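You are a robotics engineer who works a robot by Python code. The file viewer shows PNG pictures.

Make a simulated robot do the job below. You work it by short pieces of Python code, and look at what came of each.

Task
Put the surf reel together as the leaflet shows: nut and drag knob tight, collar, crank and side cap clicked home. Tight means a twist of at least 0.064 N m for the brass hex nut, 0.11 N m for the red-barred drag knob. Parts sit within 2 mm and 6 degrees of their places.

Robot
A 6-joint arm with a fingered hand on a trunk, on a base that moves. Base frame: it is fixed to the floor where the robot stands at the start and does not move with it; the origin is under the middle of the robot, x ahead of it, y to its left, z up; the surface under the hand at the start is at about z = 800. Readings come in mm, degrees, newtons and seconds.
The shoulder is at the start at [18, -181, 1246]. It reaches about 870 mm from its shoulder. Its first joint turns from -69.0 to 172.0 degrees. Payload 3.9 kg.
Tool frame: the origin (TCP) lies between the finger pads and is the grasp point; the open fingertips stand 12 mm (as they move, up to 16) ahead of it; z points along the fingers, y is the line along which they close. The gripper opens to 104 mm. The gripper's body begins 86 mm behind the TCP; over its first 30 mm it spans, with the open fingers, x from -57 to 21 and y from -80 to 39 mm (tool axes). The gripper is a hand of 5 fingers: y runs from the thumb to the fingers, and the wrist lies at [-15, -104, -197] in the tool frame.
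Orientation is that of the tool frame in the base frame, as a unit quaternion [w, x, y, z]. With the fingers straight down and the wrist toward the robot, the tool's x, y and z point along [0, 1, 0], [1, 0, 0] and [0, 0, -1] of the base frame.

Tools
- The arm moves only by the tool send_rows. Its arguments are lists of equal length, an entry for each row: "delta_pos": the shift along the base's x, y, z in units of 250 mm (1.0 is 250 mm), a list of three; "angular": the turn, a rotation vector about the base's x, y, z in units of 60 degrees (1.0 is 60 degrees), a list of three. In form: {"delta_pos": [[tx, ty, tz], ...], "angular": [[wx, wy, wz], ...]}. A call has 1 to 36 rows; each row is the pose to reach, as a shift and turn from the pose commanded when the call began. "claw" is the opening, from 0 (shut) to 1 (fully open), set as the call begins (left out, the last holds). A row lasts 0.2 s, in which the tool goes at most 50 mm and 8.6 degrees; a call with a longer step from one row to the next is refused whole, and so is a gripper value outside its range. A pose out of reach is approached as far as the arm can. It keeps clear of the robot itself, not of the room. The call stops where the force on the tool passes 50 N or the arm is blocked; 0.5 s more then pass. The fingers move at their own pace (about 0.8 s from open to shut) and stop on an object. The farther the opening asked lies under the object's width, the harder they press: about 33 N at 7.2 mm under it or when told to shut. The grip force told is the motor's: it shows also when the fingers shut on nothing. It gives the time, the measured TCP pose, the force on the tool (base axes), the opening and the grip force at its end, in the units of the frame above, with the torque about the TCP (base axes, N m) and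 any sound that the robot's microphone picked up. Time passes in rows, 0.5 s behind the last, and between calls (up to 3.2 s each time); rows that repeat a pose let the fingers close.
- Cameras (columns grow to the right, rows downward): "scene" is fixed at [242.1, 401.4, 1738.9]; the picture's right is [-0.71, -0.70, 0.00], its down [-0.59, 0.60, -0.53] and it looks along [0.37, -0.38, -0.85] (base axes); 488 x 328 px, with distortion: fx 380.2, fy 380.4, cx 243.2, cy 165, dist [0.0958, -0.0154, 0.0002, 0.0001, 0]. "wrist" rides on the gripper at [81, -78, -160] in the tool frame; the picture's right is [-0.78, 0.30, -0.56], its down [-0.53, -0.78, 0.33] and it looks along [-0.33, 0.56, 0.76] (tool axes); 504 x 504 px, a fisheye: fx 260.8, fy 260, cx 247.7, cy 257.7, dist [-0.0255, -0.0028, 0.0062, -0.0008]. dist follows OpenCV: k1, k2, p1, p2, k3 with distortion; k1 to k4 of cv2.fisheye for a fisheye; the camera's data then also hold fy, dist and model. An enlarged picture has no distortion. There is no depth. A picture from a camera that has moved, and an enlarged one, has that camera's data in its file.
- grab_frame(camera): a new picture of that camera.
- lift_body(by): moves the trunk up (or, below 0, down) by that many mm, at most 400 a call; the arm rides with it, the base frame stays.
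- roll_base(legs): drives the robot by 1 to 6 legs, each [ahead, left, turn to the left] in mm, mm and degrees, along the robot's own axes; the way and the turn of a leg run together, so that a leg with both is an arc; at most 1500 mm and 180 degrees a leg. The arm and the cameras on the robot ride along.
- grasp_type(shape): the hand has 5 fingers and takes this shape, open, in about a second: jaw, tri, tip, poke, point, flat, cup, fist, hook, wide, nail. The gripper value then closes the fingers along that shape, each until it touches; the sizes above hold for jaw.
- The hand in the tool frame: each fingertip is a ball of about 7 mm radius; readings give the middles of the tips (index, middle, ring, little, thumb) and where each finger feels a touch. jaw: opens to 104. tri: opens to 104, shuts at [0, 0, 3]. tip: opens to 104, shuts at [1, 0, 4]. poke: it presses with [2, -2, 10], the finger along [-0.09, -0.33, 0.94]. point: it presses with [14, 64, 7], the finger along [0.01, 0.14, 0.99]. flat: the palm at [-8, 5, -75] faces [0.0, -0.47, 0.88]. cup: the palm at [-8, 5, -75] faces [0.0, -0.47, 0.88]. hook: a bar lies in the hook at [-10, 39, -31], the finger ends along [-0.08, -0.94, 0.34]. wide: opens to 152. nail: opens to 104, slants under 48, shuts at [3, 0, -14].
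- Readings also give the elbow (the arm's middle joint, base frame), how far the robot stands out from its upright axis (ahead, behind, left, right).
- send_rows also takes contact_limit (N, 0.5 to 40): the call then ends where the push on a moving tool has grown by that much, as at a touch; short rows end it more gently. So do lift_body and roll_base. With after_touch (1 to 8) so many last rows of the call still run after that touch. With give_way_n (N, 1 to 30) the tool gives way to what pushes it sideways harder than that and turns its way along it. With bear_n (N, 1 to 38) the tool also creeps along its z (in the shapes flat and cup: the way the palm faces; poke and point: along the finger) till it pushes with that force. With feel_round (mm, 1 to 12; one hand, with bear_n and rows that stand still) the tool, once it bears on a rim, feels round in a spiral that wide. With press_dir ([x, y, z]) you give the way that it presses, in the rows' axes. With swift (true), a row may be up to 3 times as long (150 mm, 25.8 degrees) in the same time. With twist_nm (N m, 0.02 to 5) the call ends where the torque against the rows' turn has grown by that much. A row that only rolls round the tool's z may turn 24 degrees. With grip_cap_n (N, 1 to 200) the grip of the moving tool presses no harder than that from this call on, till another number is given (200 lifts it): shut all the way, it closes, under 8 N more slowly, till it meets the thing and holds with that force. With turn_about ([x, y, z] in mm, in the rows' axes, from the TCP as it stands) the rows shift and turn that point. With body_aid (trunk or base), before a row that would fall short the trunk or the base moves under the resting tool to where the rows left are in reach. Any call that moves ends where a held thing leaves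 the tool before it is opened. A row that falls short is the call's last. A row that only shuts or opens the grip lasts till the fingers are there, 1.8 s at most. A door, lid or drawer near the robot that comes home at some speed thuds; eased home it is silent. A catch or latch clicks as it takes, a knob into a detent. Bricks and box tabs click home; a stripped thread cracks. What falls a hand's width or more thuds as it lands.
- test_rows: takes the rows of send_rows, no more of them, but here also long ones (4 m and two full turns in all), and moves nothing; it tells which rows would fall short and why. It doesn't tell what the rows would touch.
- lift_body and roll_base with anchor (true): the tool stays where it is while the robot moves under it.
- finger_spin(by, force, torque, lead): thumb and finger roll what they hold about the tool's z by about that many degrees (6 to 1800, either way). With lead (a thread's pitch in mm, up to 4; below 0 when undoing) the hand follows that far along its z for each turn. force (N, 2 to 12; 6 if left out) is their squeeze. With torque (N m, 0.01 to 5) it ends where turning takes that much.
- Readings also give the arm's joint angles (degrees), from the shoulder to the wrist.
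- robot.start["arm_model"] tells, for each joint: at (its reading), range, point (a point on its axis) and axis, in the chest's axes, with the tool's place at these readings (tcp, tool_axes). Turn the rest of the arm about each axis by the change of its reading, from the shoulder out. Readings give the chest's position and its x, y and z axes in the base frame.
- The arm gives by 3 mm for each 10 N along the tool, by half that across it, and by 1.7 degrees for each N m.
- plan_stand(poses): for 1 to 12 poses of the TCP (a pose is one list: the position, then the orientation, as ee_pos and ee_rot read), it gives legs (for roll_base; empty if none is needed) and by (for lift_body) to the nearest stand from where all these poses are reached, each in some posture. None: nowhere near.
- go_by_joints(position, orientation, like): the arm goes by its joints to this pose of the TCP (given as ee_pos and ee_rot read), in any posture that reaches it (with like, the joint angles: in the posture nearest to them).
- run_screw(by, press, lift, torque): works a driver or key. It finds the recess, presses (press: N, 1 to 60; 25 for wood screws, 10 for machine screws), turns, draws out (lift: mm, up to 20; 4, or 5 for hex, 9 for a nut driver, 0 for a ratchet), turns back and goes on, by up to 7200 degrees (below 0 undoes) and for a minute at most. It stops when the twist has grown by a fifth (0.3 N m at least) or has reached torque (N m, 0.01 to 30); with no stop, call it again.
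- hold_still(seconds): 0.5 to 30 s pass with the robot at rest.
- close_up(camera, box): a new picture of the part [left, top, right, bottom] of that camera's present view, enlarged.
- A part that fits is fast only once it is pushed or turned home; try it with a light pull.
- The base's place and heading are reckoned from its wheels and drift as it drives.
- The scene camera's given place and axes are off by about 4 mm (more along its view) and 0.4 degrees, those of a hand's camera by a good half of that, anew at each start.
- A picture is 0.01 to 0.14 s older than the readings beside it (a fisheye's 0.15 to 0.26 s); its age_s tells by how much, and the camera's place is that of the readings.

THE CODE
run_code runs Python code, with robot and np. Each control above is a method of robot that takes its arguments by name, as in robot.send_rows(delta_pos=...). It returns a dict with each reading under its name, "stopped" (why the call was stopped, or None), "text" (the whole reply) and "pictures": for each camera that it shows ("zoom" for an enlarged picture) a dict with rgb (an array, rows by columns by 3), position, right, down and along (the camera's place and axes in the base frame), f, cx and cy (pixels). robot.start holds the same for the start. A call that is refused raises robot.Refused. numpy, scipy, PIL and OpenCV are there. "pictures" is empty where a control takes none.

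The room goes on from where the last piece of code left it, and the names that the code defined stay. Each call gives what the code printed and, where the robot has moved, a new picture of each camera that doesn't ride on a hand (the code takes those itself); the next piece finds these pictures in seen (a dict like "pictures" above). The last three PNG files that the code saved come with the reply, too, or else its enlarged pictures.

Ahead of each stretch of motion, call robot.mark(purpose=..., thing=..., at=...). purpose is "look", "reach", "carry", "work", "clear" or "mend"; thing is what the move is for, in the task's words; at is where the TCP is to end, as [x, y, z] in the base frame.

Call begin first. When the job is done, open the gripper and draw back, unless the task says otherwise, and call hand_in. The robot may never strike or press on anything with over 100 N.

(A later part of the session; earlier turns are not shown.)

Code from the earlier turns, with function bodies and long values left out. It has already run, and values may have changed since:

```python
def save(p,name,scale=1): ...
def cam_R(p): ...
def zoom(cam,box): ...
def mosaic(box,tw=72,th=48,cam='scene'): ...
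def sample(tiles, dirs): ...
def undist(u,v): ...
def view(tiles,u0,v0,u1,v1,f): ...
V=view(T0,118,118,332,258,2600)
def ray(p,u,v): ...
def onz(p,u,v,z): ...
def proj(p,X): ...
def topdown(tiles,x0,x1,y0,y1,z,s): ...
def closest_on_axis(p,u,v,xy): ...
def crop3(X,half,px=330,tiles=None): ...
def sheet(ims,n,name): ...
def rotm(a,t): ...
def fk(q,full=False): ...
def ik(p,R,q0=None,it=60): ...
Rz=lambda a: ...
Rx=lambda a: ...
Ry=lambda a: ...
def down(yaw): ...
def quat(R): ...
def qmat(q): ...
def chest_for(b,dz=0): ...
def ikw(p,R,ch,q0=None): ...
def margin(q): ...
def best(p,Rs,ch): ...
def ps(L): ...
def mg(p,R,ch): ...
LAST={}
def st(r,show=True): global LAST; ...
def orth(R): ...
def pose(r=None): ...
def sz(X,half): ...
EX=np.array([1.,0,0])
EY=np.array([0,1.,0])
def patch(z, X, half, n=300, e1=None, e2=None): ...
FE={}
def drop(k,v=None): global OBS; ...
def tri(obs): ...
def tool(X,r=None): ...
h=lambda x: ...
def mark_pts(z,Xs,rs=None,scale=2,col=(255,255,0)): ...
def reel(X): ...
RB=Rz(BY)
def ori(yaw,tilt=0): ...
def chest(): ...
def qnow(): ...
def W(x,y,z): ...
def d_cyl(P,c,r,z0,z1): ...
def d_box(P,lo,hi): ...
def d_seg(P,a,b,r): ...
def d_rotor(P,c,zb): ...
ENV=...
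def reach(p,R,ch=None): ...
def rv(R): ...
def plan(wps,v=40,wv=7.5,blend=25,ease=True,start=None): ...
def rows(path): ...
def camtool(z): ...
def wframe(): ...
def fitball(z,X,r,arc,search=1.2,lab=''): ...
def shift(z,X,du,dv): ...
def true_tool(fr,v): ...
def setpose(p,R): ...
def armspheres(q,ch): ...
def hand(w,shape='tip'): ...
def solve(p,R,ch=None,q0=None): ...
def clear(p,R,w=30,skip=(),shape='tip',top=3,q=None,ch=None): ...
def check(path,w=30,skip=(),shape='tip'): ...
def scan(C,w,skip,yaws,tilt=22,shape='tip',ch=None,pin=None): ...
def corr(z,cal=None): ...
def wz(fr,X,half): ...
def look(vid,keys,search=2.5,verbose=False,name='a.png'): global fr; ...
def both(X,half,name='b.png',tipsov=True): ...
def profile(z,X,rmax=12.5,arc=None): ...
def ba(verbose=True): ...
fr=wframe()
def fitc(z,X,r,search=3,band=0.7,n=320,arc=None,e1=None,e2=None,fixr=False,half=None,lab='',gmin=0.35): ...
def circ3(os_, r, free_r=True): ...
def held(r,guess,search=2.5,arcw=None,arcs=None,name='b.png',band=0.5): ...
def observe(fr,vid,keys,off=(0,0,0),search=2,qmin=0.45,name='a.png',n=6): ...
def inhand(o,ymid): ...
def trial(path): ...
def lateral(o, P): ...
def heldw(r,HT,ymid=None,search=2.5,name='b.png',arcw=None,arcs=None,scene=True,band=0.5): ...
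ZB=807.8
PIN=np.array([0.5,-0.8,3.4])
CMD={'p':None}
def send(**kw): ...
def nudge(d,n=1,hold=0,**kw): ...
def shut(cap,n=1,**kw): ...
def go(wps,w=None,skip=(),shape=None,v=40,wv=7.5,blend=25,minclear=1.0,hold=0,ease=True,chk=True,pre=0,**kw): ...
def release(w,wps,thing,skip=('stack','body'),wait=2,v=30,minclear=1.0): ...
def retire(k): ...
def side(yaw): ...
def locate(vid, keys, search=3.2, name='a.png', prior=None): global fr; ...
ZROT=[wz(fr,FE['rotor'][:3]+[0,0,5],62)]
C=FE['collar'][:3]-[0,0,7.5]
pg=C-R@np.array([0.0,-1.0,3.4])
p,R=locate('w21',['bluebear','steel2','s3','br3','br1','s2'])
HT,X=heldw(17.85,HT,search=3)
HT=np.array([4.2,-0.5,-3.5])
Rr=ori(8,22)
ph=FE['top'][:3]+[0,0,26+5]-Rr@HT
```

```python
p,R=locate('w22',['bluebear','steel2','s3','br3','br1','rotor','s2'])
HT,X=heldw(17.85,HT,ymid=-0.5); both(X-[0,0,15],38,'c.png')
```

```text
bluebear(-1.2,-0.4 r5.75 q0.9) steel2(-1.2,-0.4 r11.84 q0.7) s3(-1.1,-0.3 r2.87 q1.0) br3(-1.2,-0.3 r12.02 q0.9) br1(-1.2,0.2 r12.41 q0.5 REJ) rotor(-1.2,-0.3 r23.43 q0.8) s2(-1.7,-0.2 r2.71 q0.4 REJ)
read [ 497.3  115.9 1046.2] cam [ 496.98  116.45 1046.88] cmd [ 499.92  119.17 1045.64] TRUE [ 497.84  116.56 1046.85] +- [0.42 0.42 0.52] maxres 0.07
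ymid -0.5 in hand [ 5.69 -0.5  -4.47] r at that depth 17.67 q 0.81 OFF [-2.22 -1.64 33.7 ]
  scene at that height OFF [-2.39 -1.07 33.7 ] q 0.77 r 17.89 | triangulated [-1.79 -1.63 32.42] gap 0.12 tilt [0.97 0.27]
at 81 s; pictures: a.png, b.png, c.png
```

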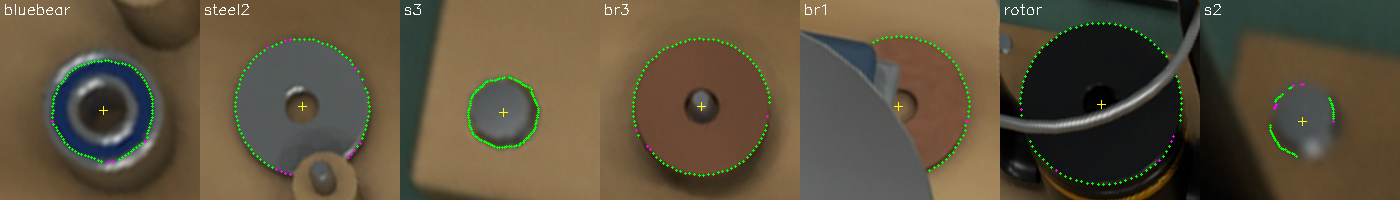

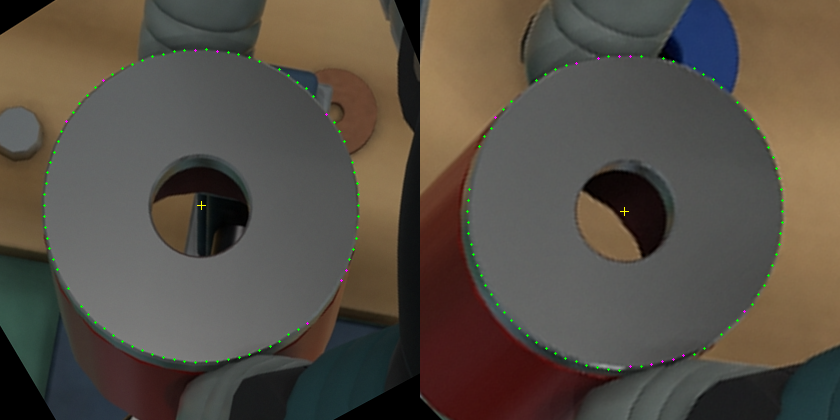

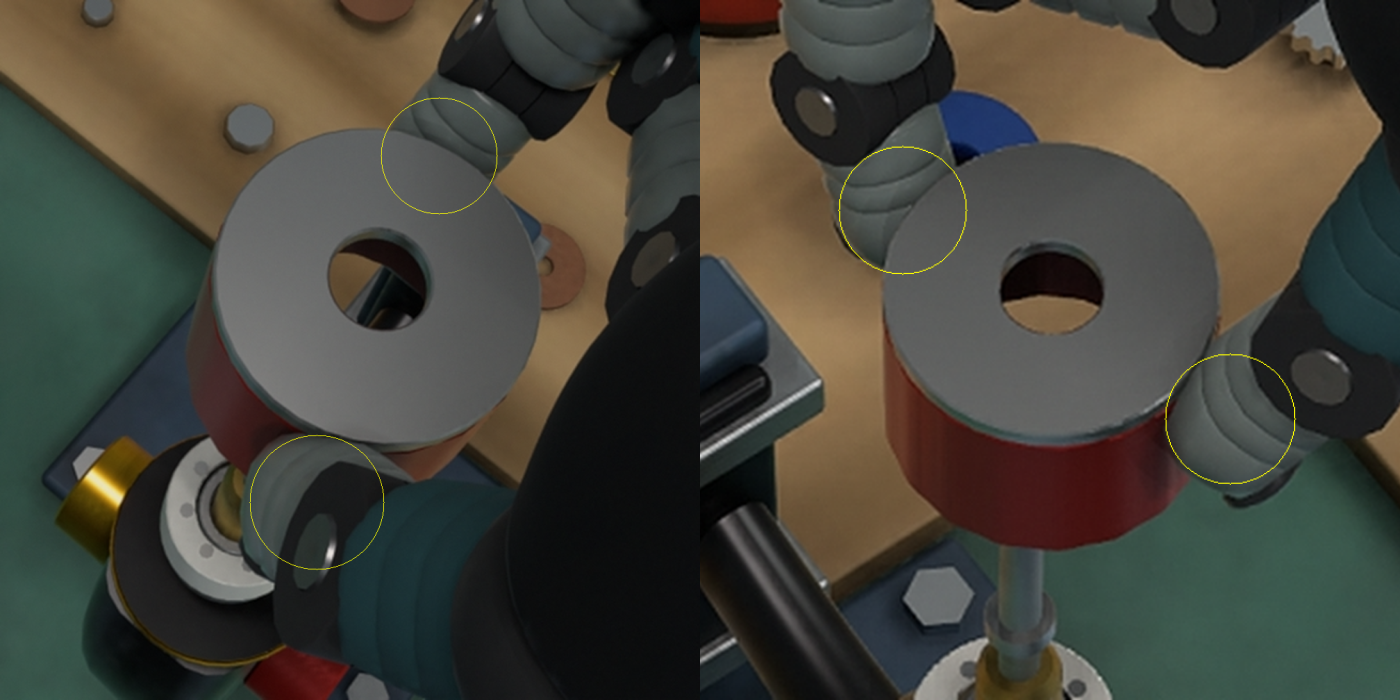

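```python
d=np.array([1.9,0.8,0]); zt=FE['top'][2]+32.8
r=go([(p+d+[0,0,-6],None,2),(p+d+[0,0,943.5-zt],None)],v=6,skip=('shaft','stack','body'),ease=False,contact_limit=4)
```

```text
rows 19 clear [(16.4, 'stem', 'fing0', 18), (30.1, 'post', 'fing0', 18), (39.7, 'hubs', 'thumb', 18), (115.0, 'shaft', 'forearm', 18)] jmargin 2.4 ikerr 0.1 dq 3
t 86.0 p [500.8 118.7 941. ] z [-0.052, 0.376, -0.925] yaw 7.9 F [0.4, -0.4, 1.7] T [-0.04, 0.05, 0.01] w 30.1 gf 16.0 STOP: stopped in row 19: the force on the tool changed by as much as was asked; the commanded pose now lies on the row's line, as far along as the tool got
   > touch: [[0.9, 17.5, 4.6], -, -, -, [1.3, -18.4, 3.0]]
   > joints allow a turn about the tool's z of: [70.0, -140.0]
   > heard: snap
   > stops so far: 1
   > stopped in row 19: the force on the tool changed by as much as was asked; the commanded pose now lies on the row's line, as far along as the tool got
   err [1.06 1.34 2.91] [-0.13  0.16  0.06]
at 86 s; pictures: scene
```

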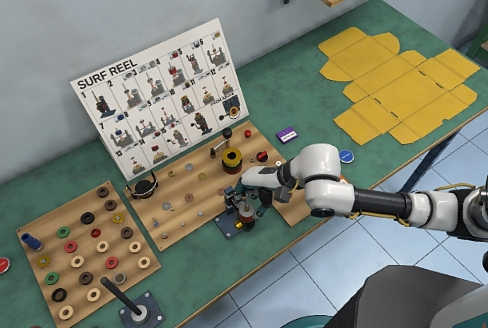

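```python
p,R=locate('w23',['top','bluebear','steel2','s3','br3','rotor']); HT,X=heldw(17.85,HT,ymid=-0.3); print(X); both(X-[0,0,12],36,'c.png')
robot.mark(purpose='work',thing='red collar',at=(p+[0,0,2]).round().tolist())
r=nudge([0,0,4],n=4,contact_limit=4)
```

```text
top(0.7,-0.5 r1.71 q0.9) bluebear(0.5,-0.8 r5.90 q0.8) steel2(0.5,-0.7 r12.03 q0.7) s3(0.6,-0.6 r2.91 q1.0) br3(0.3,-0.8 r12.01 q0.9) rotor(1.1,-0.7 r23.55 q0.7)
read [500.8 118.7 941. ] cam [500.38 117.98 940.78] cmd [500.8 118.7 941. ] TRUE [500.11 118.58 940.35] +- [0.29 0.11 0.37] maxres 0.29
ymid -0.3 in hand [ 4.9  -0.3  -3.51] r at that depth 17.86 q 0.81 OFF [  0.29   0.04 -73.99]
  scene at that height OFF [ -0.05  -0.16 -73.99] q 0.76 r 17.99 | triangulated [ -0.2    0.08 -73.16] gap 0.12 tilt [1.41 0.28]
[499.36 121.7  945.47]
t 87.5 p [498.3 117.7 941.5] z [-0.05, 0.379, -0.924] yaw 7.9 F [-0.1, -1.0, -1.2] T [0.0, -0.02, -0.03] w 30.7 gf 15.7 STOP: stopped in row 4: the force on the tool changed by as much as was asked; the commanded pose now lies on the row's line, as far along as the tool got
   > touch: [[2.1, 17.1, 3.5], -, -, -, [2.0, -18.0, 3.1]]
   > joints allow a turn about the tool's z of: [70.0, -140.0]
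   > heard: pop
   > stops so far: 1
   > stopped in row 4: the force on the tool changed by as much as was asked; the commanded pose now lies on the row's line, as far along as the tool got
at 87 s; pictures: scene, a.png, b.png, c.png
```

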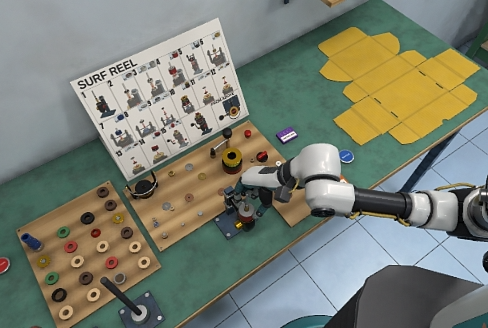

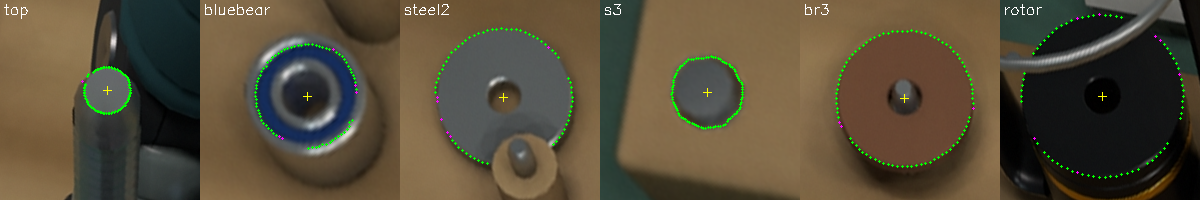

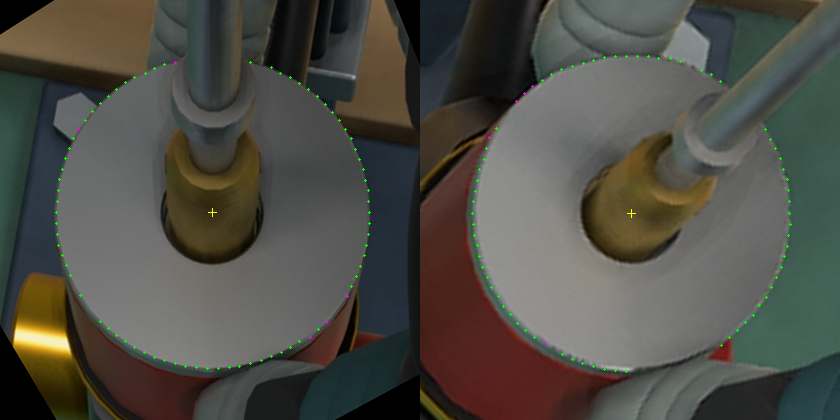

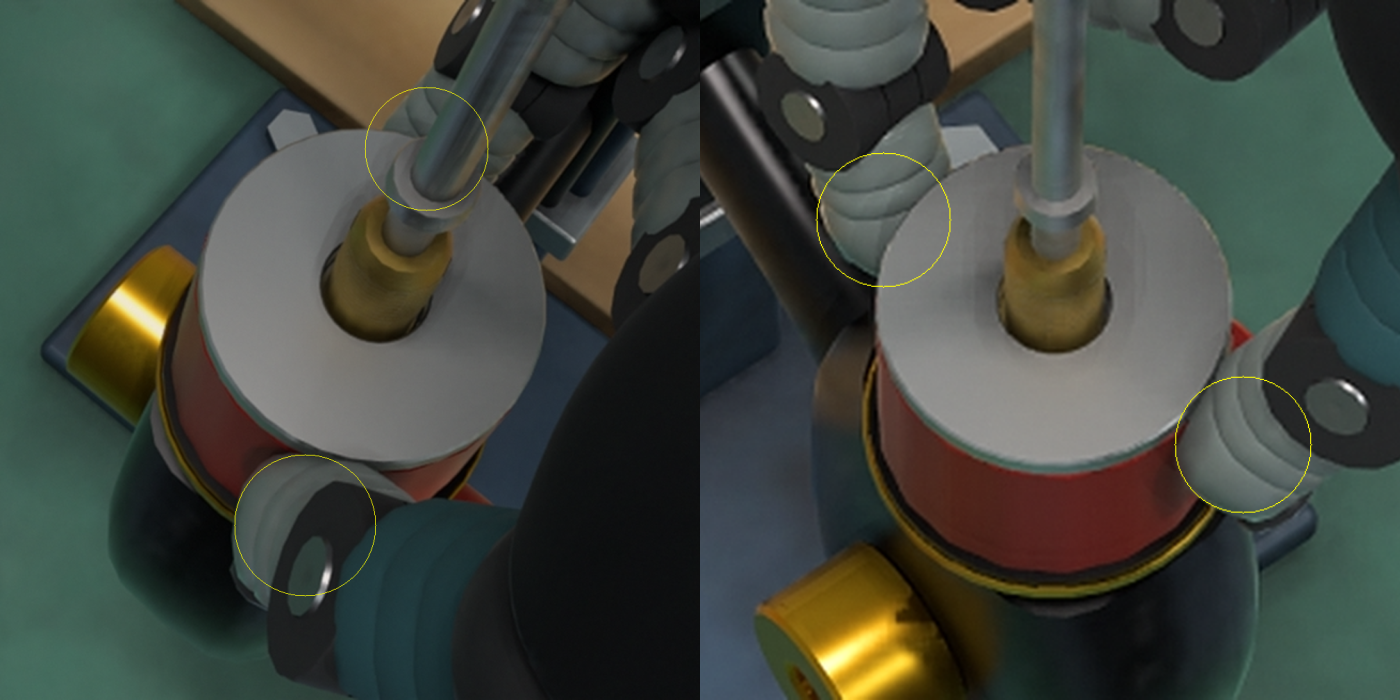

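```python
robot.mark(purpose='mend',thing='red collar',at=p.round().tolist())
zs_=[4,8,8,5,2,0,-1.5,-3,-4.5,-6,-7.5]
r=send(delta_pos=[[0,0,z/250] for z in zs_],angular=[[0,0,0]]*len(zs_),contact_limit=12)
```

```text
t 90.5 p [502.7 118.3 940.1] z [-0.052, 0.376, -0.925] yaw 7.9 F [-1.2, -2.4, 2.1] T [-0.01, -0.01, -0.01] w 31.7 gf 15.8 STOP: stopped in row 11: the force on the tool changed by as much as was asked; the commanded pose now lies on the row's line, as far along as the tool got
   > touch: [[1.4, 16.9, 3.8], -, -, -, [1.5, -19.4, 3.5]]
   > joints allow a turn about the tool's z of: [70.0, -140.0]
   > heard: snap
   > stops so far: 1
   > stopped in row 11: the force on the tool changed by as much as was asked; the commanded pose now lies on the row's line, as far along as the tool got
at 91 s; pictures: scene
```

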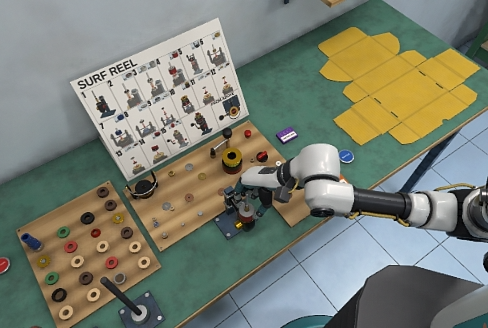

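```python
robot.mark(purpose='work',thing='red collar',at=p.round().tolist())
r=nudge([-0.3,0.3,1.5],n=2,hold=3)
```

```text
t 91.6 p [502.4 118.4 940.3] z [-0.048, 0.375, -0.926] yaw 7.8 F [0.6, -2.9, 0.3] T [0.03, -0.01, 0.02] w 31.6 gf 16.1  
   > mean force: [1.38, -2.0, 0.71]
   > touch: [[1.6, 17.1, 4.6], -, -, -, [2.1, -17.8, 3.2]]
   > joints allow a turn about the tool's z of: [70.0, -140.0]
   > stops so far: 1
at 92 s; pictures: scene
```

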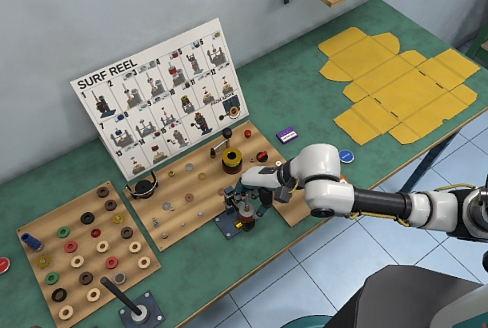

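```python
r=nudge([0,-0.4,1.4],n=2,hold=3)
```

```text
t 93.1 p [502.2 118.5 940.6] z [-0.049, 0.374, -0.926] yaw 7.7 F [2.1, -2.0, -0.7] T [-0.02, -0.01, -0.05] w 31.6 gf 16.4  
   > mean force: [2.22, -2.35, -1.35]
   > touch: [[0.3, 16.8, 4.1], -, -, -, [1.6, -18.1, 2.8]]
   > joints allow a turn about the tool's z of: [70.0, -140.0]
   > stops so far: 1
at 93 s; pictures: scene
```

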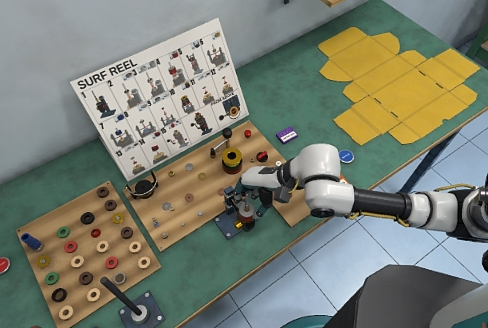

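```python
zr=ZROT[0]; zsr=crop3(onz(V,160,460,808),65,660)
def rl(X): return RB.T@(np.array(X)-np.r_[FE['rotor'][:2],ZB])
for k,a,b in [('armL top',(118,309),(375,113)),('armR top',(459,119),(784,512)),('goldR',(490,134),(798,585)),('hole',(352,346),(543,563))]:
    X,e=tri([(zsr,*a),(zr,h(b[0]),h(b[1]))]); print(k,X,rl(X),round(e,2))
# bail: intersect rays with candidate heights
bs=[(135,388),(165,420),(205,443),(260,453),(330,446),(400,420),(470,372),(515,300),(530,240),(522,190),(503,155)]
bw=[(312,180),(240,215),(180,275),(155,360),(175,455),(240,540),(340,597),(450,635),(560,647),(670,632),(755,601)]
for z_ in (852,856,860,864):
    A=np.array([rl(onz(corr(zsr),u,v,z_))[:2] for u,v in bs]); B=np.array([rl(onz(corr(zr),h(u),h(v),z_))[:2] for u,v in bw])
    print(z_,'scene r',np.hypot(*A.T).round(1),'\n    wrist r',np.hypot(*B.T).round(1),np.degrees(np.arctan2(B[:,1],-B[:,0])).round())
print(FE['rotor'])
```

```text
armL top [789.53 262.5  879.6 ] [ 0.03 34.84 71.8 ] 0.79
armR top [777.37 193.58 879.07] [  0.52 -35.14  71.27] 0.9
goldR [776.43 189.35 870.44] [  0.36 -39.47  62.64] 0.5
hole [782.71 228.07 831.32] [-0.45 -0.25 23.52] 0.09
852 scene r [38.6 37.8 36.8 35.1 33.3 32.6 34.1 36.  38.9 40.9 42.3] 
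    wrist r [54.4 54.1 52.4 48.7 44.  39.  33.3 29.7 28.  28.4 30.9] [  94.   82.   68.   52.   34.   16.   -4.  -27.  -52.  -79. -101.]
856 scene r [38.7 38.5 38.1 36.9 35.6 35.  36.2 37.2 39.3 40.6 41.4] 
    wrist r [50.6 50.8 49.9 47.3 43.8 39.8 35.2 32.3 30.8 30.6 32.3] [ 91.  79.  64.  48.  30.  12.  -7. -29. -51. -75. -96.]
860 scene r [39.  39.4 39.5 38.8 37.9 37.4 38.3 38.6 39.8 40.5 40.7] 
    wrist r [47.  47.8 47.7 46.1 43.8 40.9 37.2 34.9 33.5 33.  33.9] [ 88.  75.  60.  44.  26.   7. -11. -30. -50. -72. -92.]
864 scene r [39.4 40.4 41.  40.8 40.2 39.9 40.4 40.  40.6 40.5 40.1] 
    wrist r [43.5 44.9 45.8 45.2 44.  42.2 39.3 37.5 36.3 35.4 35.6] [ 85.  71.  56.  39.  21.   4. -14. -32. -50. -70. -87.]
[783.2  228.23 830.63  23.39]
at 93 s; pictures: none, as the robot has not moved
```

```python
def d_rotor(P,c,zb):
    c=np.r_[c[:2],0]; L=lambda x,y,z:c+RB@np.array([x,y,z+zb]); ds=[d_cyl(P,c,24,zb,zb+23.5)]
    for s in(-1,1): ds+= [d_seg(P,L(0,35*s,6),L(0,35*s,66),5.5),d_seg(P,L(3,35*s,6),L(3,35*s,62),4.5),d_seg(P,L(-3,35*s,6),L(-3,35*s,62),4.5)]
    t=np.radians(np.linspace(-90,90,13)); B=[L(-43*np.cos(a),39.5*np.sin(a),62.6) for a in t]
    ds+=[d_seg(P,B[i],B[i+1],1.5) for i in range(12)]
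    return np.min(ds,0)
ENV['stack']=lambda P:d_cyl(P,FE['body'],18,918,946)
ENV['nut']=lambda P:d_cyl(P,(777,143),10,ZB,815)
ch0=chest()
for dz in (0,-50,-100):
  ch=(ch0[0]+[0,0,dz],ch0[1])
  for tilt in (0,-10,-20,-30,-40):
    Rg=ori(79.6,tilt); out=[]
    for P_ in (np.r_[FE['rotor'][:2],ZB+62],np.r_[FE['rotor'][:2],ZB+62+40],np.r_[FE['top'][:2],1090],np.r_[FE['top'][:2],1008]):
        pp=P_-Rg@PIN; q,e=solve(pp,Rg,ch); c=clear(pp,Rg,91,('rotor',),'tip',1,q,ch)[0]
        out.append('%s %s %s'%(round(margin(q).min()) if e<1 else 'X%d'%e,q.round().astype(int).tolist(),(c[0],c[1])))
    print(dz,tilt,' | '.join(out))
```

```text
0 0 X55 [52, 13, 33, 41, -68, -70] (53.4, 'nut') | X41 [55, 14, 34, 40, -71, -68] (76.0, 'leaflet') | 10 [2, 64, 134, 78, -73, -10] (79.1, 'shaft') | 15 [-3, 48, 129, 66, -77, -20] (20.7, 'shaft')
0 -10 X28 [51, 12, 34, 38, -60, -74] (53.4, 'nut') | X16 [55, 13, 32, 38, -63, -73] (84.5, 'shaft') | 4 [-4, 67, 140, 66, -67, -7] (79.1, 'shaft') | 10 [-8, 45, 134, 53, -75, -22] (20.7, 'shaft')
0 -20 X5 [61, 11, 11, 41, -44, -89] (53.5, 'nut') | 34 [51, 11, 38, 35, -57, -75] (65.6, 'shaft') | X10 [-8, 61, 144, 50, -70, -8] (79.2, 'shaft') | 6 [-12, 37, 138, 39, -76, -28] (20.7, 'shaft')
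0 -30 32 [43, 9, 41, 32, -45, -80] (22.4, 'shaft') | 33 [41, 10, 53, 29, -52, -74] (31.8, 'shaft') | X38 [-9, 43, 144, 34, -80, -21] (79.2, 'shaft') | 3 [-15, 26, 141, 25, -75, -39] (20.6, 'shaft')
0 -40 31 [36, 8, 51, 27, -38, -80] (3.1, 'shaft') | 31 [34, 8, 60, 23, -45, -75] (14.5, 'shaft') | X54 [-10, 24, 144, 19, -85, -41] (79.2, 'shaft') | 3 [-18, 15, 141, 14, -69, -52] (21.0, 'shaft')
-50 0 X38 [56, 14, 34, 40, -72, -68] (41.9, 'shaft') | X26 [58, 14, 36, 40, -75, -65] (53.6, 'shaft') | 9 [-12, 114, 135, 106, -28, -11] (79.1, 'shaft') | 12 [0, 58, 132, 73, -75, -13] (20.7, 'shaft')
-50 -10 X13 [56, 13, 32, 37, -64, -73] (40.2, 'shaft') | 16 [67, 13, 18, 38, -63, -76] (87.5, 'shaft') | X1 [-1, 84, 142, 75, -57, 0] (79.1, 'shaft') | 6 [-6, 57, 138, 60, -72, -13] (20.7, 'shaft')
-50 -20 35 [50, 12, 41, 34, -59, -74] (16.1, 'shaft') | 35 [49, 12, 50, 32, -66, -69] (23.6, 'shaft') | X26 [-4, 77, 144, 58, -64, 2] (79.2, 'shaft') | 1 [-9, 49, 143, 45, -75, -17] (20.7, 'shaft')
-50 -30 33 [41, 10, 55, 28, -54, -73] (-14.6, 'shaft') | 34 [41, 11, 62, 27, -60, -69] (-0.1, 'shaft') | X66 [-9, 71, 144, 41, -68, 0] (79.2, 'shaft') | X15 [-11, 34, 144, 30, -80, -30] (20.6, 'shaft')
-50 -40 31 [34, 8, 62, 23, -46, -74] (-18.8, 'shaft') | 32 [34, 9, 69, 21, -53, -71] (-10.4, 'shaft') | X88 [-5, 37, 144, 26, -89, -28] (79.2, 'shaft') | X27 [-13, 19, 144, 16, -79, -46] (21.0, 'shaft')
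-100 0 X23 [59, 14, 36, 40, -76, -65] (10.7, 'shaft') | X17 [63, 15, 35, 39, -80, -64] (29.6, 'shaft') | 9 [19, 71, 135, 93, -80, -3] (79.1, 'shaft') | 9 [4, 67, 135, 81, -72, -8] (20.7, 'shaft')
-100 -10 25 [63, 13, 27, 37, -67, -72] (22.4, 'shaft') | 37 [60, 14, 39, 36, -75, -66] (17.4, 'shaft') | 2 [8, 88, 142, 86, -60, 0] (79.1, 'shaft') | 3 [-11, 88, 141, 69, -48, 2] (20.7, 'shaft')
-100 -20 35 [49, 12, 52, 32, -67, -68] (-21.7, 'shaft') | 36 [49, 13, 58, 31, -73, -65] (-9.1, 'shaft') | X27 [8, 81, 144, 70, -68, 3] (79.2, 'shaft') | X18 [-11, 75, 144, 52, -60, 1] (20.7, 'shaft')
-100 -30 34 [41, 11, 64, 27, -62, -69] (-43.4, 'shaft') | 34 [42, 11, 69, 26, -68, -66] (-27.6, 'shaft') | X69 [1, 79, 144, 55, -70, 5] (79.2, 'shaft') | X50 [-9, 52, 144, 37, -77, -14] (20.6, 'shaft')
-100 -40 32 [35, 9, 70, 21, -55, -71] (-24.7, 'shaft') | 32 [36, 9, 75, 20, -61, -68] (-26.5, 'shaft') | X113 [-4, 68, 144, 36, -78, -2] (79.2, 'shaft') | X67 [-8, 27, 144, 21, -87, -37] (21.0, 'shaft')
at 93 s; pictures: none, as the robot has not moved
```

```python
p,R=pose(); p=np.array([500.6,118.6,940.6]); setpose(p,R); CMD['p']=p.copy()
Rg=ori(79.6,-10); pg=np.r_[FE['rotor'][:2],ZB+62]-Rg@np.array([0.3,-0.8,3.0]); pa=pg+[0,0,70+32]
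print(solve(pa,Rg))
for dz in (0,-20,-40,-60,-70):
    ch=(ch0[0]+[0,0,dz],ch0[1]); print(dz,clear(pa+[0,0,dz],Rg,94,ch=ch))
ch=(ch0[0]+[0,0,-70],ch0[1]); q,e=solve(pg,Rg,ch); print(q,e,clear(pg,Rg,94,ch=ch,top=5))
p1=p+[0,0,36]+side(8)*30+[14,0,0]
path=plan([(np.array([640,100,1010.]),ori(50,5),60),(pa,Rg)],start=(p1,R)); q=qnow()
for pp,RR in path:
    q,e=ikw(pp,RR,ch0,q); print(pp,q.round(),round(e,1),clear(pp,RR,94,q=q,top=1))
```

```text
(array([ 62.47,  13.23,  28.15,  36.68, -67.6 , -71.97]), np.float64(0.11781407583692002))
0 [(87.2, 'rotor', 'thumb'), (119.2, 'shaft', 'forearm'), (120.3, 'leaflet', 'curl3')]
-20 [(67.6, 'rotor', 'thumb'), (99.4, 'shaft', 'forearm'), (109.7, 'leaflet', 'curl3')]
-40 [(48.3, 'rotor', 'thumb'), (79.7, 'shaft', 'forearm'), (99.1, 'leaflet', 'curl3')]
-60 [(29.7, 'rotor', 'thumb'), (60.0, 'shaft', 'forearm'), (88.5, 'leaflet', 'curl3')]
-70 [(20.9, 'rotor', 'thumb'), (50.2, 'shaft', 'forearm'), (82.8, 'nut', 'thumb')]
[ 68.42  12.79  10.92  38.67 -58.13 -79.86] 6.386431298749084 [(5.2, 'rotor', 'thumb'), (52.5, 'nut', 'thumb'), (55.1, 'board', 'thumb'), (66.3, 'leaflet', 'curl3'), (72.7, 'shaft', 'forearm')]
[528.22  89.76 979.2 ] [-21.  47. 129.  27. -58.  55.] 0.0 [(35.1, 'stack', 'thumb')]
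[547.11  91.49 984.41] [-16.  47. 126.  34. -59.  45.] 0.1 [(35.7, 'shaft', 'thumb')]
[566.01  93.22 989.61] [-10.  47. 122.  41. -62.  34.] 0.1 [(42.8, 'shaft', 'thumb')]
[584.9   94.95 994.82] [ -4.  45. 118.  46. -66.  23.] 0.0 [(56.0, 'shaft', 'thumb')]
[ 603.79   96.68 1000.02] [  3.  43. 114.  50. -71.  11.] 0.0 [(64.9, 'post', 'thumb')]
[ 623.56  100.24 1004.34] [ 10.  40. 109.  51. -76.   0.] 0.0 [(68.5, 'post', 'thumb')]
[ 646.83  111.29 1005.02] [ 17.  35. 102.  50. -81. -11.] 0.0 [(73.2, 'post', 'thumb')]
[ 673.95  130.96 1001.43] [ 25.  29.  93.  47. -83. -23.] 0.1 [(85.1, 'post', 'thumb')]
[701.73 155.67 994.82] [ 32.  24.  83.  43. -83. -34.] 0.1 [(93.8, 'shaft', 'forearm')]
[729.32 180.55 988.04] [ 39.  19.  71.  40. -81. -45.] 0.1 [(79.7, 'shaft', 'forearm')]
[756.91 205.43 981.25] [ 48.  16.  55.  38. -77. -57.] 0.2 [(76.5, 'shaft', 'forearm')]
[774.85 221.6  976.84] [ 56.  14.  40.  37. -72. -66.] 0.0 [(88.5, 'rotor', 'fing0')]
[783.13 229.06 974.81] [ 62.  13.  28.  37. -68. -72.] 0.1 [(87.2, 'rotor', 'thumb')]
at 93 s; pictures: none, as the robot has not moved
```

```python
Rg=ori(79.6,-11); pg=np.r_[FE['rotor'][:2],ZB+62]-Rg@np.array([0.3,-0.8,3.0]); pa=pg+[0,0,95+30]
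ch=(ch0[0]+[0,0,-95],ch0[1])
for dz in (30,15,0):
    q,e=solve(pg+[0,0,dz],Rg,ch); print(q.round(),e,clear(pg+[0,0,dz],Rg,94,ch=ch,top=3))
print(solve(np.r_[FE['top'][:2],1090],Rg))
release(52,[(p+[0,0,26]+side(8)*4,None,10),(p+[0,0,38]+side(8)*30+[14,0,0],None)],'red collar')
robot.mark(purpose='reach',thing='rotor',at=pg.round().tolist())
r=go([(np.array([640,100,1015.]),ori(50,5),60),(pa,Rg)],w=95)
```

```text
[ 59.  13.  39.  36. -73. -68.] 0.06143699679548647 [(15.5, 'shaft', 'forearm'), (19.3, 'rotor', 'thumb'), (80.9, 'nut', 'thumb')]
[ 59.  13.  35.  36. -70. -69.] 0.13311299509035182 [(8.8, 'rotor', 'thumb'), (15.5, 'shaft', 'forearm'), (66.5, 'nut', 'thumb')]
[ 61.  13.  30.  37. -67. -72.] 0.07071013670633343 [(5.2, 'rotor', 'thumb'), (19.0, 'shaft', 'forearm'), (52.5, 'nut', 'thumb')]
(array([ -5.81,  67.18, 140.73,  63.65, -65.87,  -6.87]), np.float64(0.092547355619036))
rows 6 clear [(14.9, 'shaft', 'curl1', 0), (18.9, 'stem', 'fing0', 0), (20.7, 'post', 'fing0', 0), (45.9, 'hubs', 'thumb', 0)] jmargin 12.7 ikerr 0.2 dq 8
t 96.3 p [518.3  90.4 977.7] z [-0.051, 0.377, -0.925] yaw 7.9 F [0.6, -0.1, 0.3] T [-0.02, -0.02, 0.06] w 52.6 gf 0.0  
   > joints allow a turn about the tool's z of: [60.0, -40.0]
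   > stops so far: 1
   err [-0.48  1.51 -0.9 ] [0.23 0.06 0.17]
rows 13 clear [(35.4, 'shaft', 'thumb', 1), (36.4, 'stack', 'thumb', 0), (39.1, 'post', 'fing0', 0), (57.2, 'body', 'thumb', 0)] jmargin 14.2 ikerr 0.2 dq 15
t 100.0 p [783.1 227.8 997.8] z [0.187, -0.031, -0.982] yaw 79.6 F [-0.6, 0.2, 0.6] T [0.0, 0.0, 0.04] w 93.6 gf 0.0  
   > joints allow a turn about the tool's z of: [130.0, -10.0]
   > stops so far: 1
   err [ 0.03 -1.27 -0.  ] [0.19 0.03 0.04]
at 100 s; pictures: scene
```

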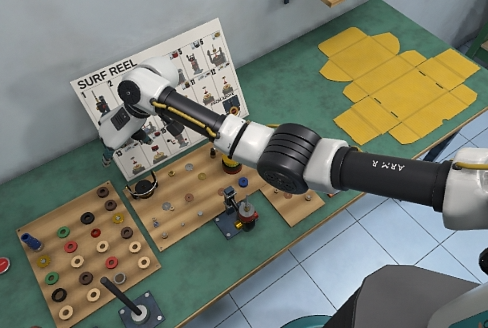

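```python
def chest_dz(dz):
    hd=Rz(28.6)@EX; f=-dz/100
    return ch0[0]+[0,0,dz]+hd*17.6*f, rotm(Rz(28.6)@EY,np.radians(1.9*f))@ch0[1]
for tz in (-50,-60,-70,-80,-95):
    ch=chest_dz(tz); out=[]
    for dz in (95+30+tz,30,15,0):
        q,e=solve(pg+[0,0,dz],Rg,ch); out.append((dz,int(q[2]),round(e,1),[c[0] for c in clear(pg+[0,0,dz],Rg,94,('rotor',),ch=ch,top=6) if c[1]=='shaft']))
    print(tz,out)
```

```text
-50 [(75, 45, np.float64(0.1), [43.3]), (30, 35, np.float64(0.0), [42.7]), (15, 28, np.float64(0.2), [48.2]), (0, 17, np.float64(1.7), [64.2])]
-60 [(65, 47, np.float64(0.2), [31.2]), (30, 39, np.float64(0.1), [28.4]), (15, 35, np.float64(0.0), [30.2]), (0, 28, np.float64(0.0), [36.5])]
-70 [(55, 48, np.float64(0.0), [19.5]), (30, 43, np.float64(0.0), [16.6]), (15, 40, np.float64(0.1), [16.2]), (0, 35, np.float64(0.0), [17.9])]
-80 [(45, 49, np.float64(0.0), [8.2]), (30, 46, np.float64(0.2), [6.1]), (15, 43, np.float64(0.0), [4.8]), (0, 40, np.float64(0.1), [4.4])]
-95 [(30, 51, np.float64(0.0), [-7.7]), (30, 51, np.float64(0.0), [-7.7]), (15, 48, np.float64(0.0), [-9.7]), (0, 45, np.float64(0.0), [-11.0])]
at 100 s; pictures: none, as the robot has not moved
```

```python
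r=st(robot.lift_body(by=-60)); CMD['p']=CMD['p']+[0,0,-60]; print(r['chest position'],r['chest axes'],r['joint angles'],chest_dz(-60)[0])
p,R=locate('w24',['rotor','s2','steel2','bluebear','br3','s3','brass','steel1','br1']); both(FE['rotor'][:3]+[0,0,45],75)
for dz in (45,30,15,0):
    q,e=solve(pg+[0,0,dz],Rg); print(dz,q.round(),round(e,1),clear(pg+[0,0,dz],Rg,94,top=3))
```

```text
t 101.3 p [784.  229.5 939.4] z [0.187, -0.031, -0.982] yaw 79.6 F [-0.9, 0.2, 0.7] T [-0.02, -0.01, 0.01] w 93.6 gf 0.1  
   > stops so far: 1
[25.6, 162.3, 1287.4] [[0.8786, 0.4772, -0.0148], [-0.4773, 0.8788, 0.0027], [0.0143, 0.0047, 0.9999]] [56.2, 13.9, 0.0, 46.4, 35.9, -75.4, -65.1] [  29.07  161.95 1286.9 ]
rotor(1.8,0.8 r23.66 q0.7) s2(2.4,1.2 r2.46 q1.0) steel2(1.1,0.7 r11.87 q0.9) bluebear(1.0,1.2 r5.93 q0.9) br3(0.9,0.2 r11.93 q0.9) s3(0.5,1.7 r2.44 q1.0) brass(0.8,-0.0 r11.94 q0.7) steel1(1.2,-0.2 r12.01 q1.0)
read [784.  229.5 939.4] cam [784.26 230.03 938.65] cmd [783.31 228.32 938.25] TRUE [783.54 229.89 936.52] +- [0.18 0.21 0.18] maxres 0.2
45 [ 57.  14.  41.  36. -72. -68.] 0.1 [(32.4, 'rotor', 'thumb'), (35.0, 'shaft', 'forearm'), (91.3, 'leaflet', 'curl3')]
30 [ 58.  14.  36.  37. -69. -70.] 0.0 [(19.3, 'rotor', 'thumb'), (35.8, 'shaft', 'forearm'), (80.9, 'nut', 'thumb')]
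15 [ 59.  13.  31.  38. -66. -73.] 0.1 [(8.8, 'rotor', 'thumb'), (39.5, 'shaft', 'forearm'), (66.5, 'nut', 'thumb')]
0 [ 65.  13.  18.  39. -60. -79.] 0.5 [(5.2, 'rotor', 'thumb'), (52.5, 'nut', 'thumb'), (55.1, 'board', 'thumb')]
at 101 s; pictures: scene, a.png, b.png
```

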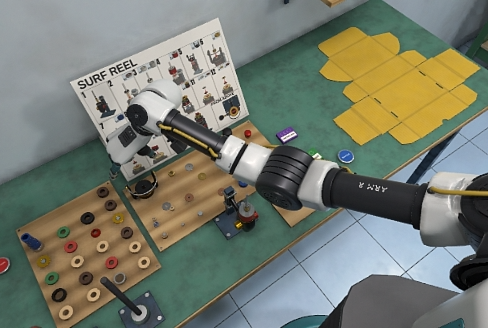

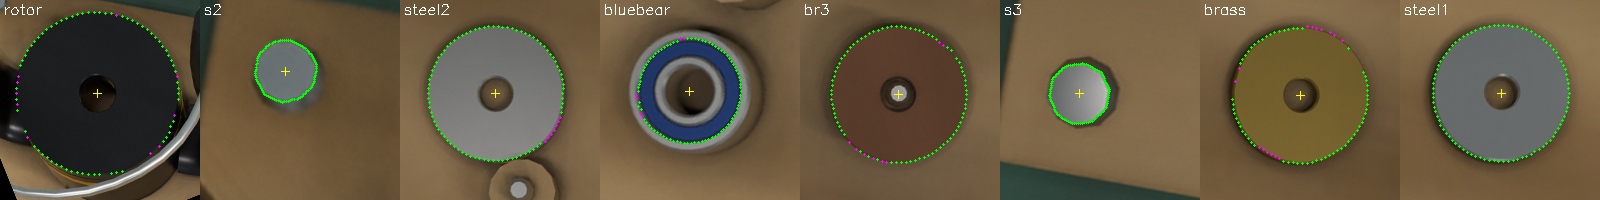

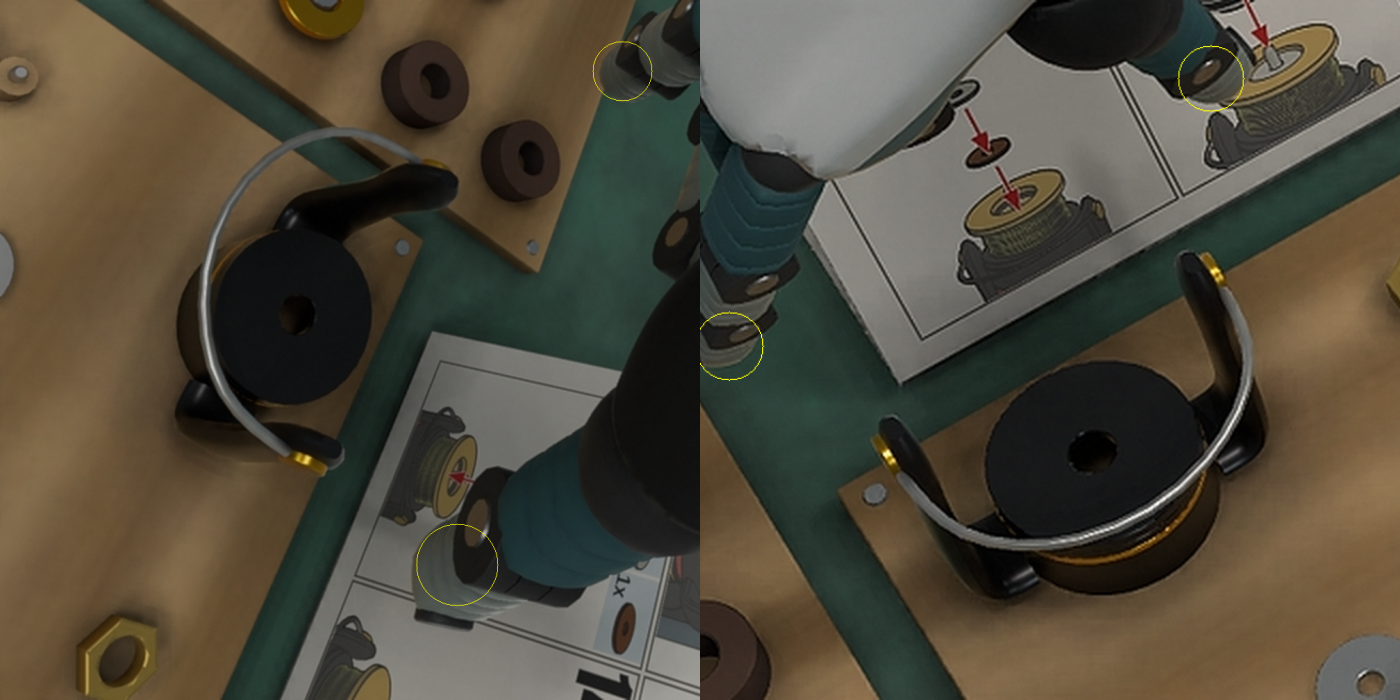

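```python
def addfeat(k,X,r,search=2.5,sv=None):
    X=np.array(X,float); a=fitc(wz(fr,X,r+search+6),X,r,search=search,band=0.5,lab=k); zs_=sv or sz(X,r+search+6); b=fitc(zs_,X,r,search=search,band=0.5,lab=k)
    T,e=tri([(a['cam'],*a['uv']),(b['cam'],*b['uv'])]); print(k,T,'gap',round(e,2),'r',round(a['r'],2),round(b['r'],2),'q',round(a['q'],2),round(b['q'],2),'on plane',a['C'],b['C'])
    FE[k]=np.r_[T,a['r']]; return [a['vis'],b['vis']]
Xn=onz(corr(V),357,369,814); sheet(addfeat('nut',Xn,5.4),2,'a.png'); ZNUT=wz(fr,FE['nut'][:3],16)
setpose(np.array([783.6,229.3,937.8]),R)
r=go([(pg+[0,0,25],Rg,10),(pg,Rg)],v=16,skip=('rotor',),hold=2)
```

```text
nut [774.91 142.56 814.21] gap 0.06 r 5.37 5.32 q 0.98 1.0 on plane [774.95 142.49 814.  ] [775.07 142.54 814.  ]
rows 8 clear [(35.0, 'shaft', 'forearm', 1), (52.6, 'nut', 'thumb', 5), (55.1, 'board', 'thumb', 5), (67.5, 'leaflet', 'curl3', 5)] jmargin 15.7 ikerr 0.5 dq 7
t 103.7 p [783.6 229.6 872.9] z [0.191, -0.035, -0.981] yaw 79.6 F [-0.3, -0.1, -0.6] T [-0.01, -0.01, 0.0] w 93.6 gf 0.0  
   > mean force: [0.16, -0.17, 0.08]
   > joints allow a turn about the tool's z of: [120.0, 0.0]
   > stops so far: 1
   err [0.53 0.53 0.1 ] [-0.05 -0.18  0.02]
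at 104 s; pictures: scene, a.png
```

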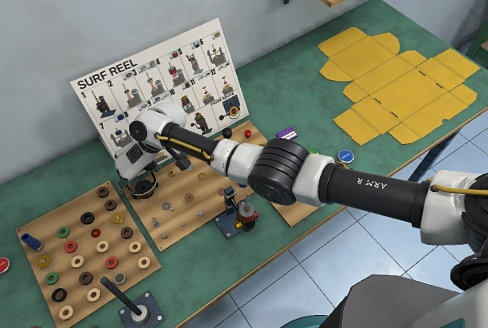

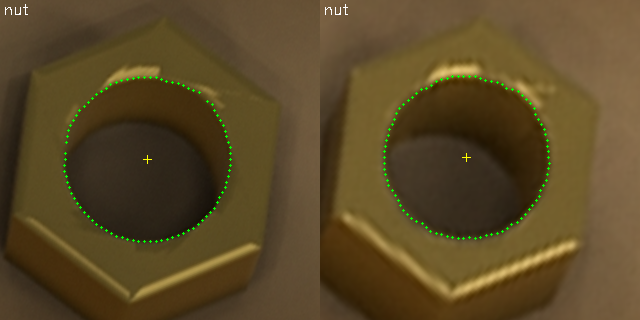

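```python
p,R=locate('w25',['rotor','s2','steel2','bluebear','br3','s3','brass','steel1','nut']); both(FE['rotor'][:3]+[0,0,32],66)
print([rl(p+R@np.array(LAST['fingertips'][i])) for i in (0,4)])
```

```text
rotor(1.3,2.0 r23.79 q0.7) s2(1.8,2.5 r2.49 q0.9) steel2(0.1,1.5 r12.01 q0.9) bluebear(-0.3,2.2 r5.90 q1.0) br3(-0.2,0.7 r11.97 q0.9) s3(-1.2,3.0 r2.47 q0.9) brass(-0.0,0.0 r11.96 q0.8) steel1(0.8,-0.0 r12.12 q1.0) nut(1.0,0.6 r5.43 q1.0)
read [783.6 229.6 872.9] cam [783.57 230.03 874.54] cmd [782.79 228.09 873.25] TRUE [784.12 229.06 871.69] +- [0.09 0.11 0.13] maxres 0.17
[array([ 0.98, 54.87, 59.3 ]), array([  2.22, -53.73,  60.35])]
at 104 s; pictures: a.png, b.png
```

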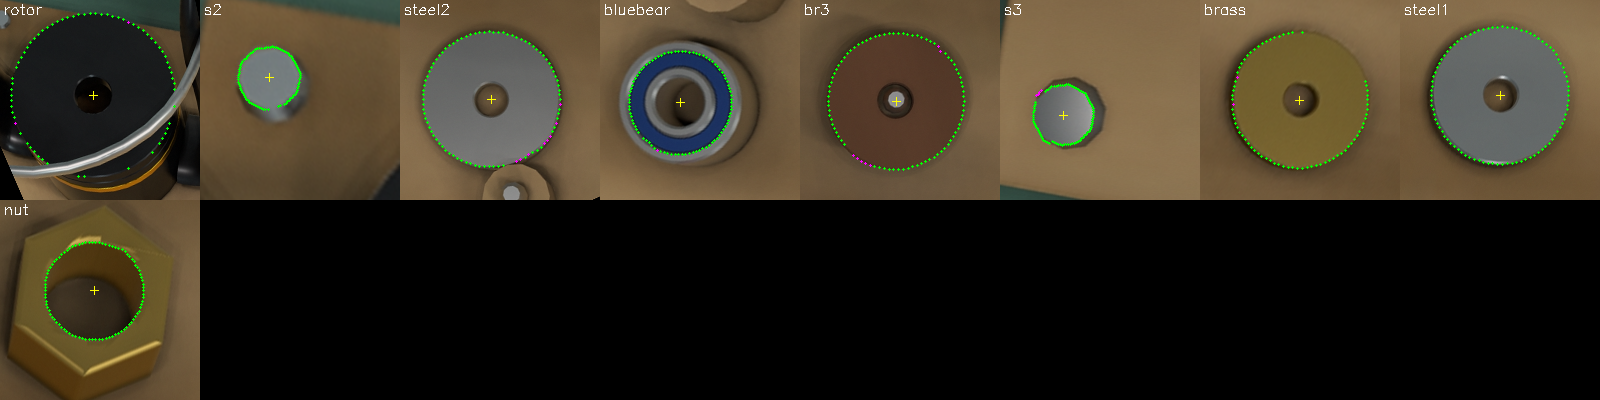

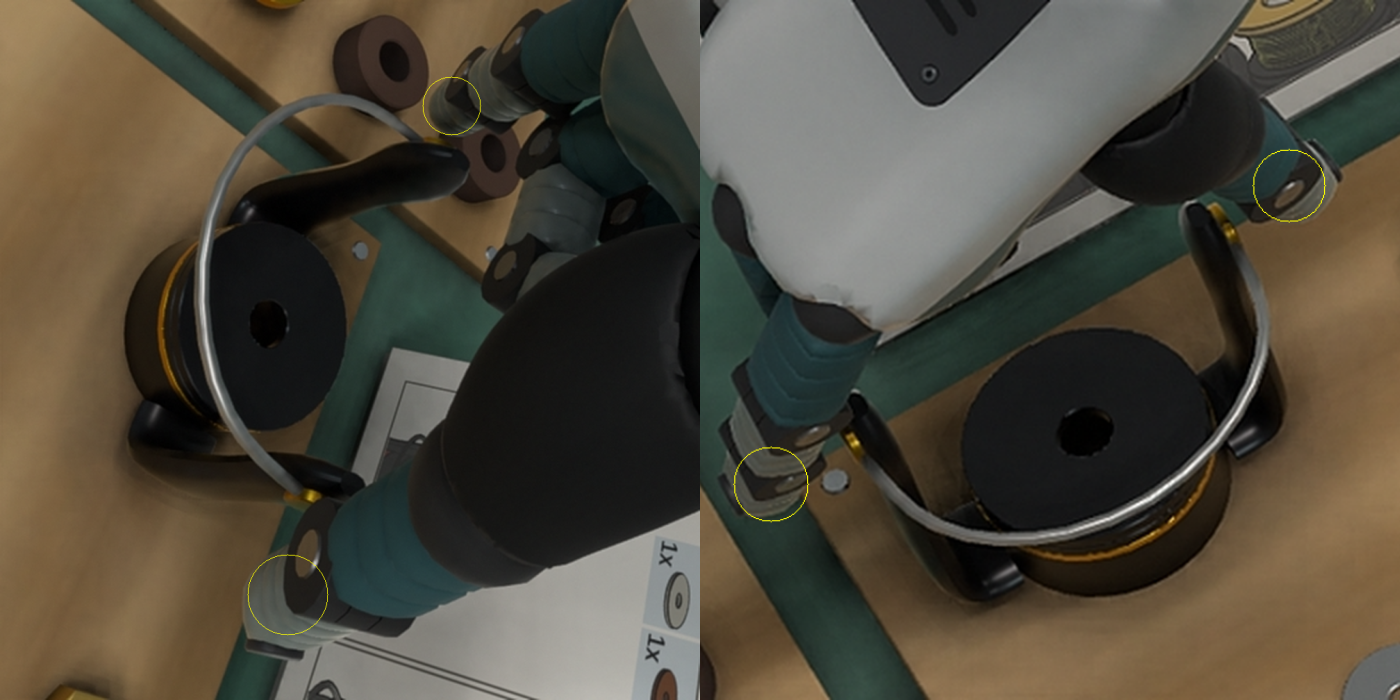

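```python
r=nudge(RB@[-1.4,0,2.0],n=1)
r=shut(14,n=2)
```

```text
t 104.2 p [781.2 228.9 875. ] z [0.191, -0.035, -0.981] yaw 79.6 F [0.2, 0.4, -0.8] T [0.0, 0.03, 0.02] w 93.6 gf 0.1  
   > joints allow a turn about the tool's z of: [120.0, 0.0]
   > stops so far: 1
t 105.9 p [781.3 228.8 875.2] z [0.191, -0.035, -0.981] yaw 79.6 F [-0.9, -0.1, 0.2] T [0.03, -0.02, 0.01] w 74.3 gf 13.4  
   > mean force: [0.01, 0.14, 0.13]
   > touch: [[0.5, 37.0, 4.7], -, -, -, [0.3, -39.7, 2.7]]
   > joints allow a turn about the tool's z of: [120.0, 0.0]
   > stops so far: 1
tips [-0.1, 41.1, 4.2] [-0.1, -45.3, 2.2]
at 106 s; pictures: scene
```

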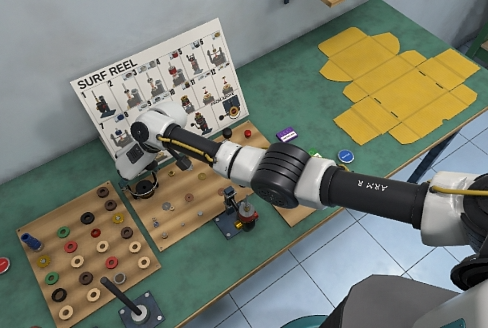

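```python
p,R=locate('w26',['s2','steel2','bluebear','br3','s3','brass','steel1','nut']); both(FE['rotor'][:3]+[0,0,32],60,'c.png')
print([rl(p+R@np.array(LAST['fingertips'][i])) for i in (0,4)])
o=fitc(wz(fr,FE['rotor'][:3],30),FE['rotor'][:3],23.5,search=3); print(o['C']-FE['rotor'][:3],o['r'],o['q'],R.T@(o['C']-p))
```

```text
s2(0.8,1.6 r2.46 q0.9) steel2(0.4,1.2 r11.84 q0.9) bluebear(0.4,1.3 r5.84 q1.0) br3(0.6,1.0 r11.84 q0.9) s3(0.1,1.8 r2.45 q0.9) brass(0.5,1.0 r12.01 q0.7) steel1(0.5,1.2 r11.96 q1.0) nut(0.5,1.2 r5.36 q1.0)
read [781.3 228.8 875.2] cam [782.06 230.55 874.38] cmd [781.41 228.34 875.25] TRUE [781.69 229.41 873.89] +- [0.1  0.12 0.14] maxres 0.16
[array([-0.81, 41.97, 61.92]), array([ -1.16, -44.42,  64.03])]
[-1.59 -0.71  0.  ] 23.42537829130723 0.7555555555555555 [ 8.08 -1.79 42.5 ]
at 106 s; pictures: a.png, c.png
```

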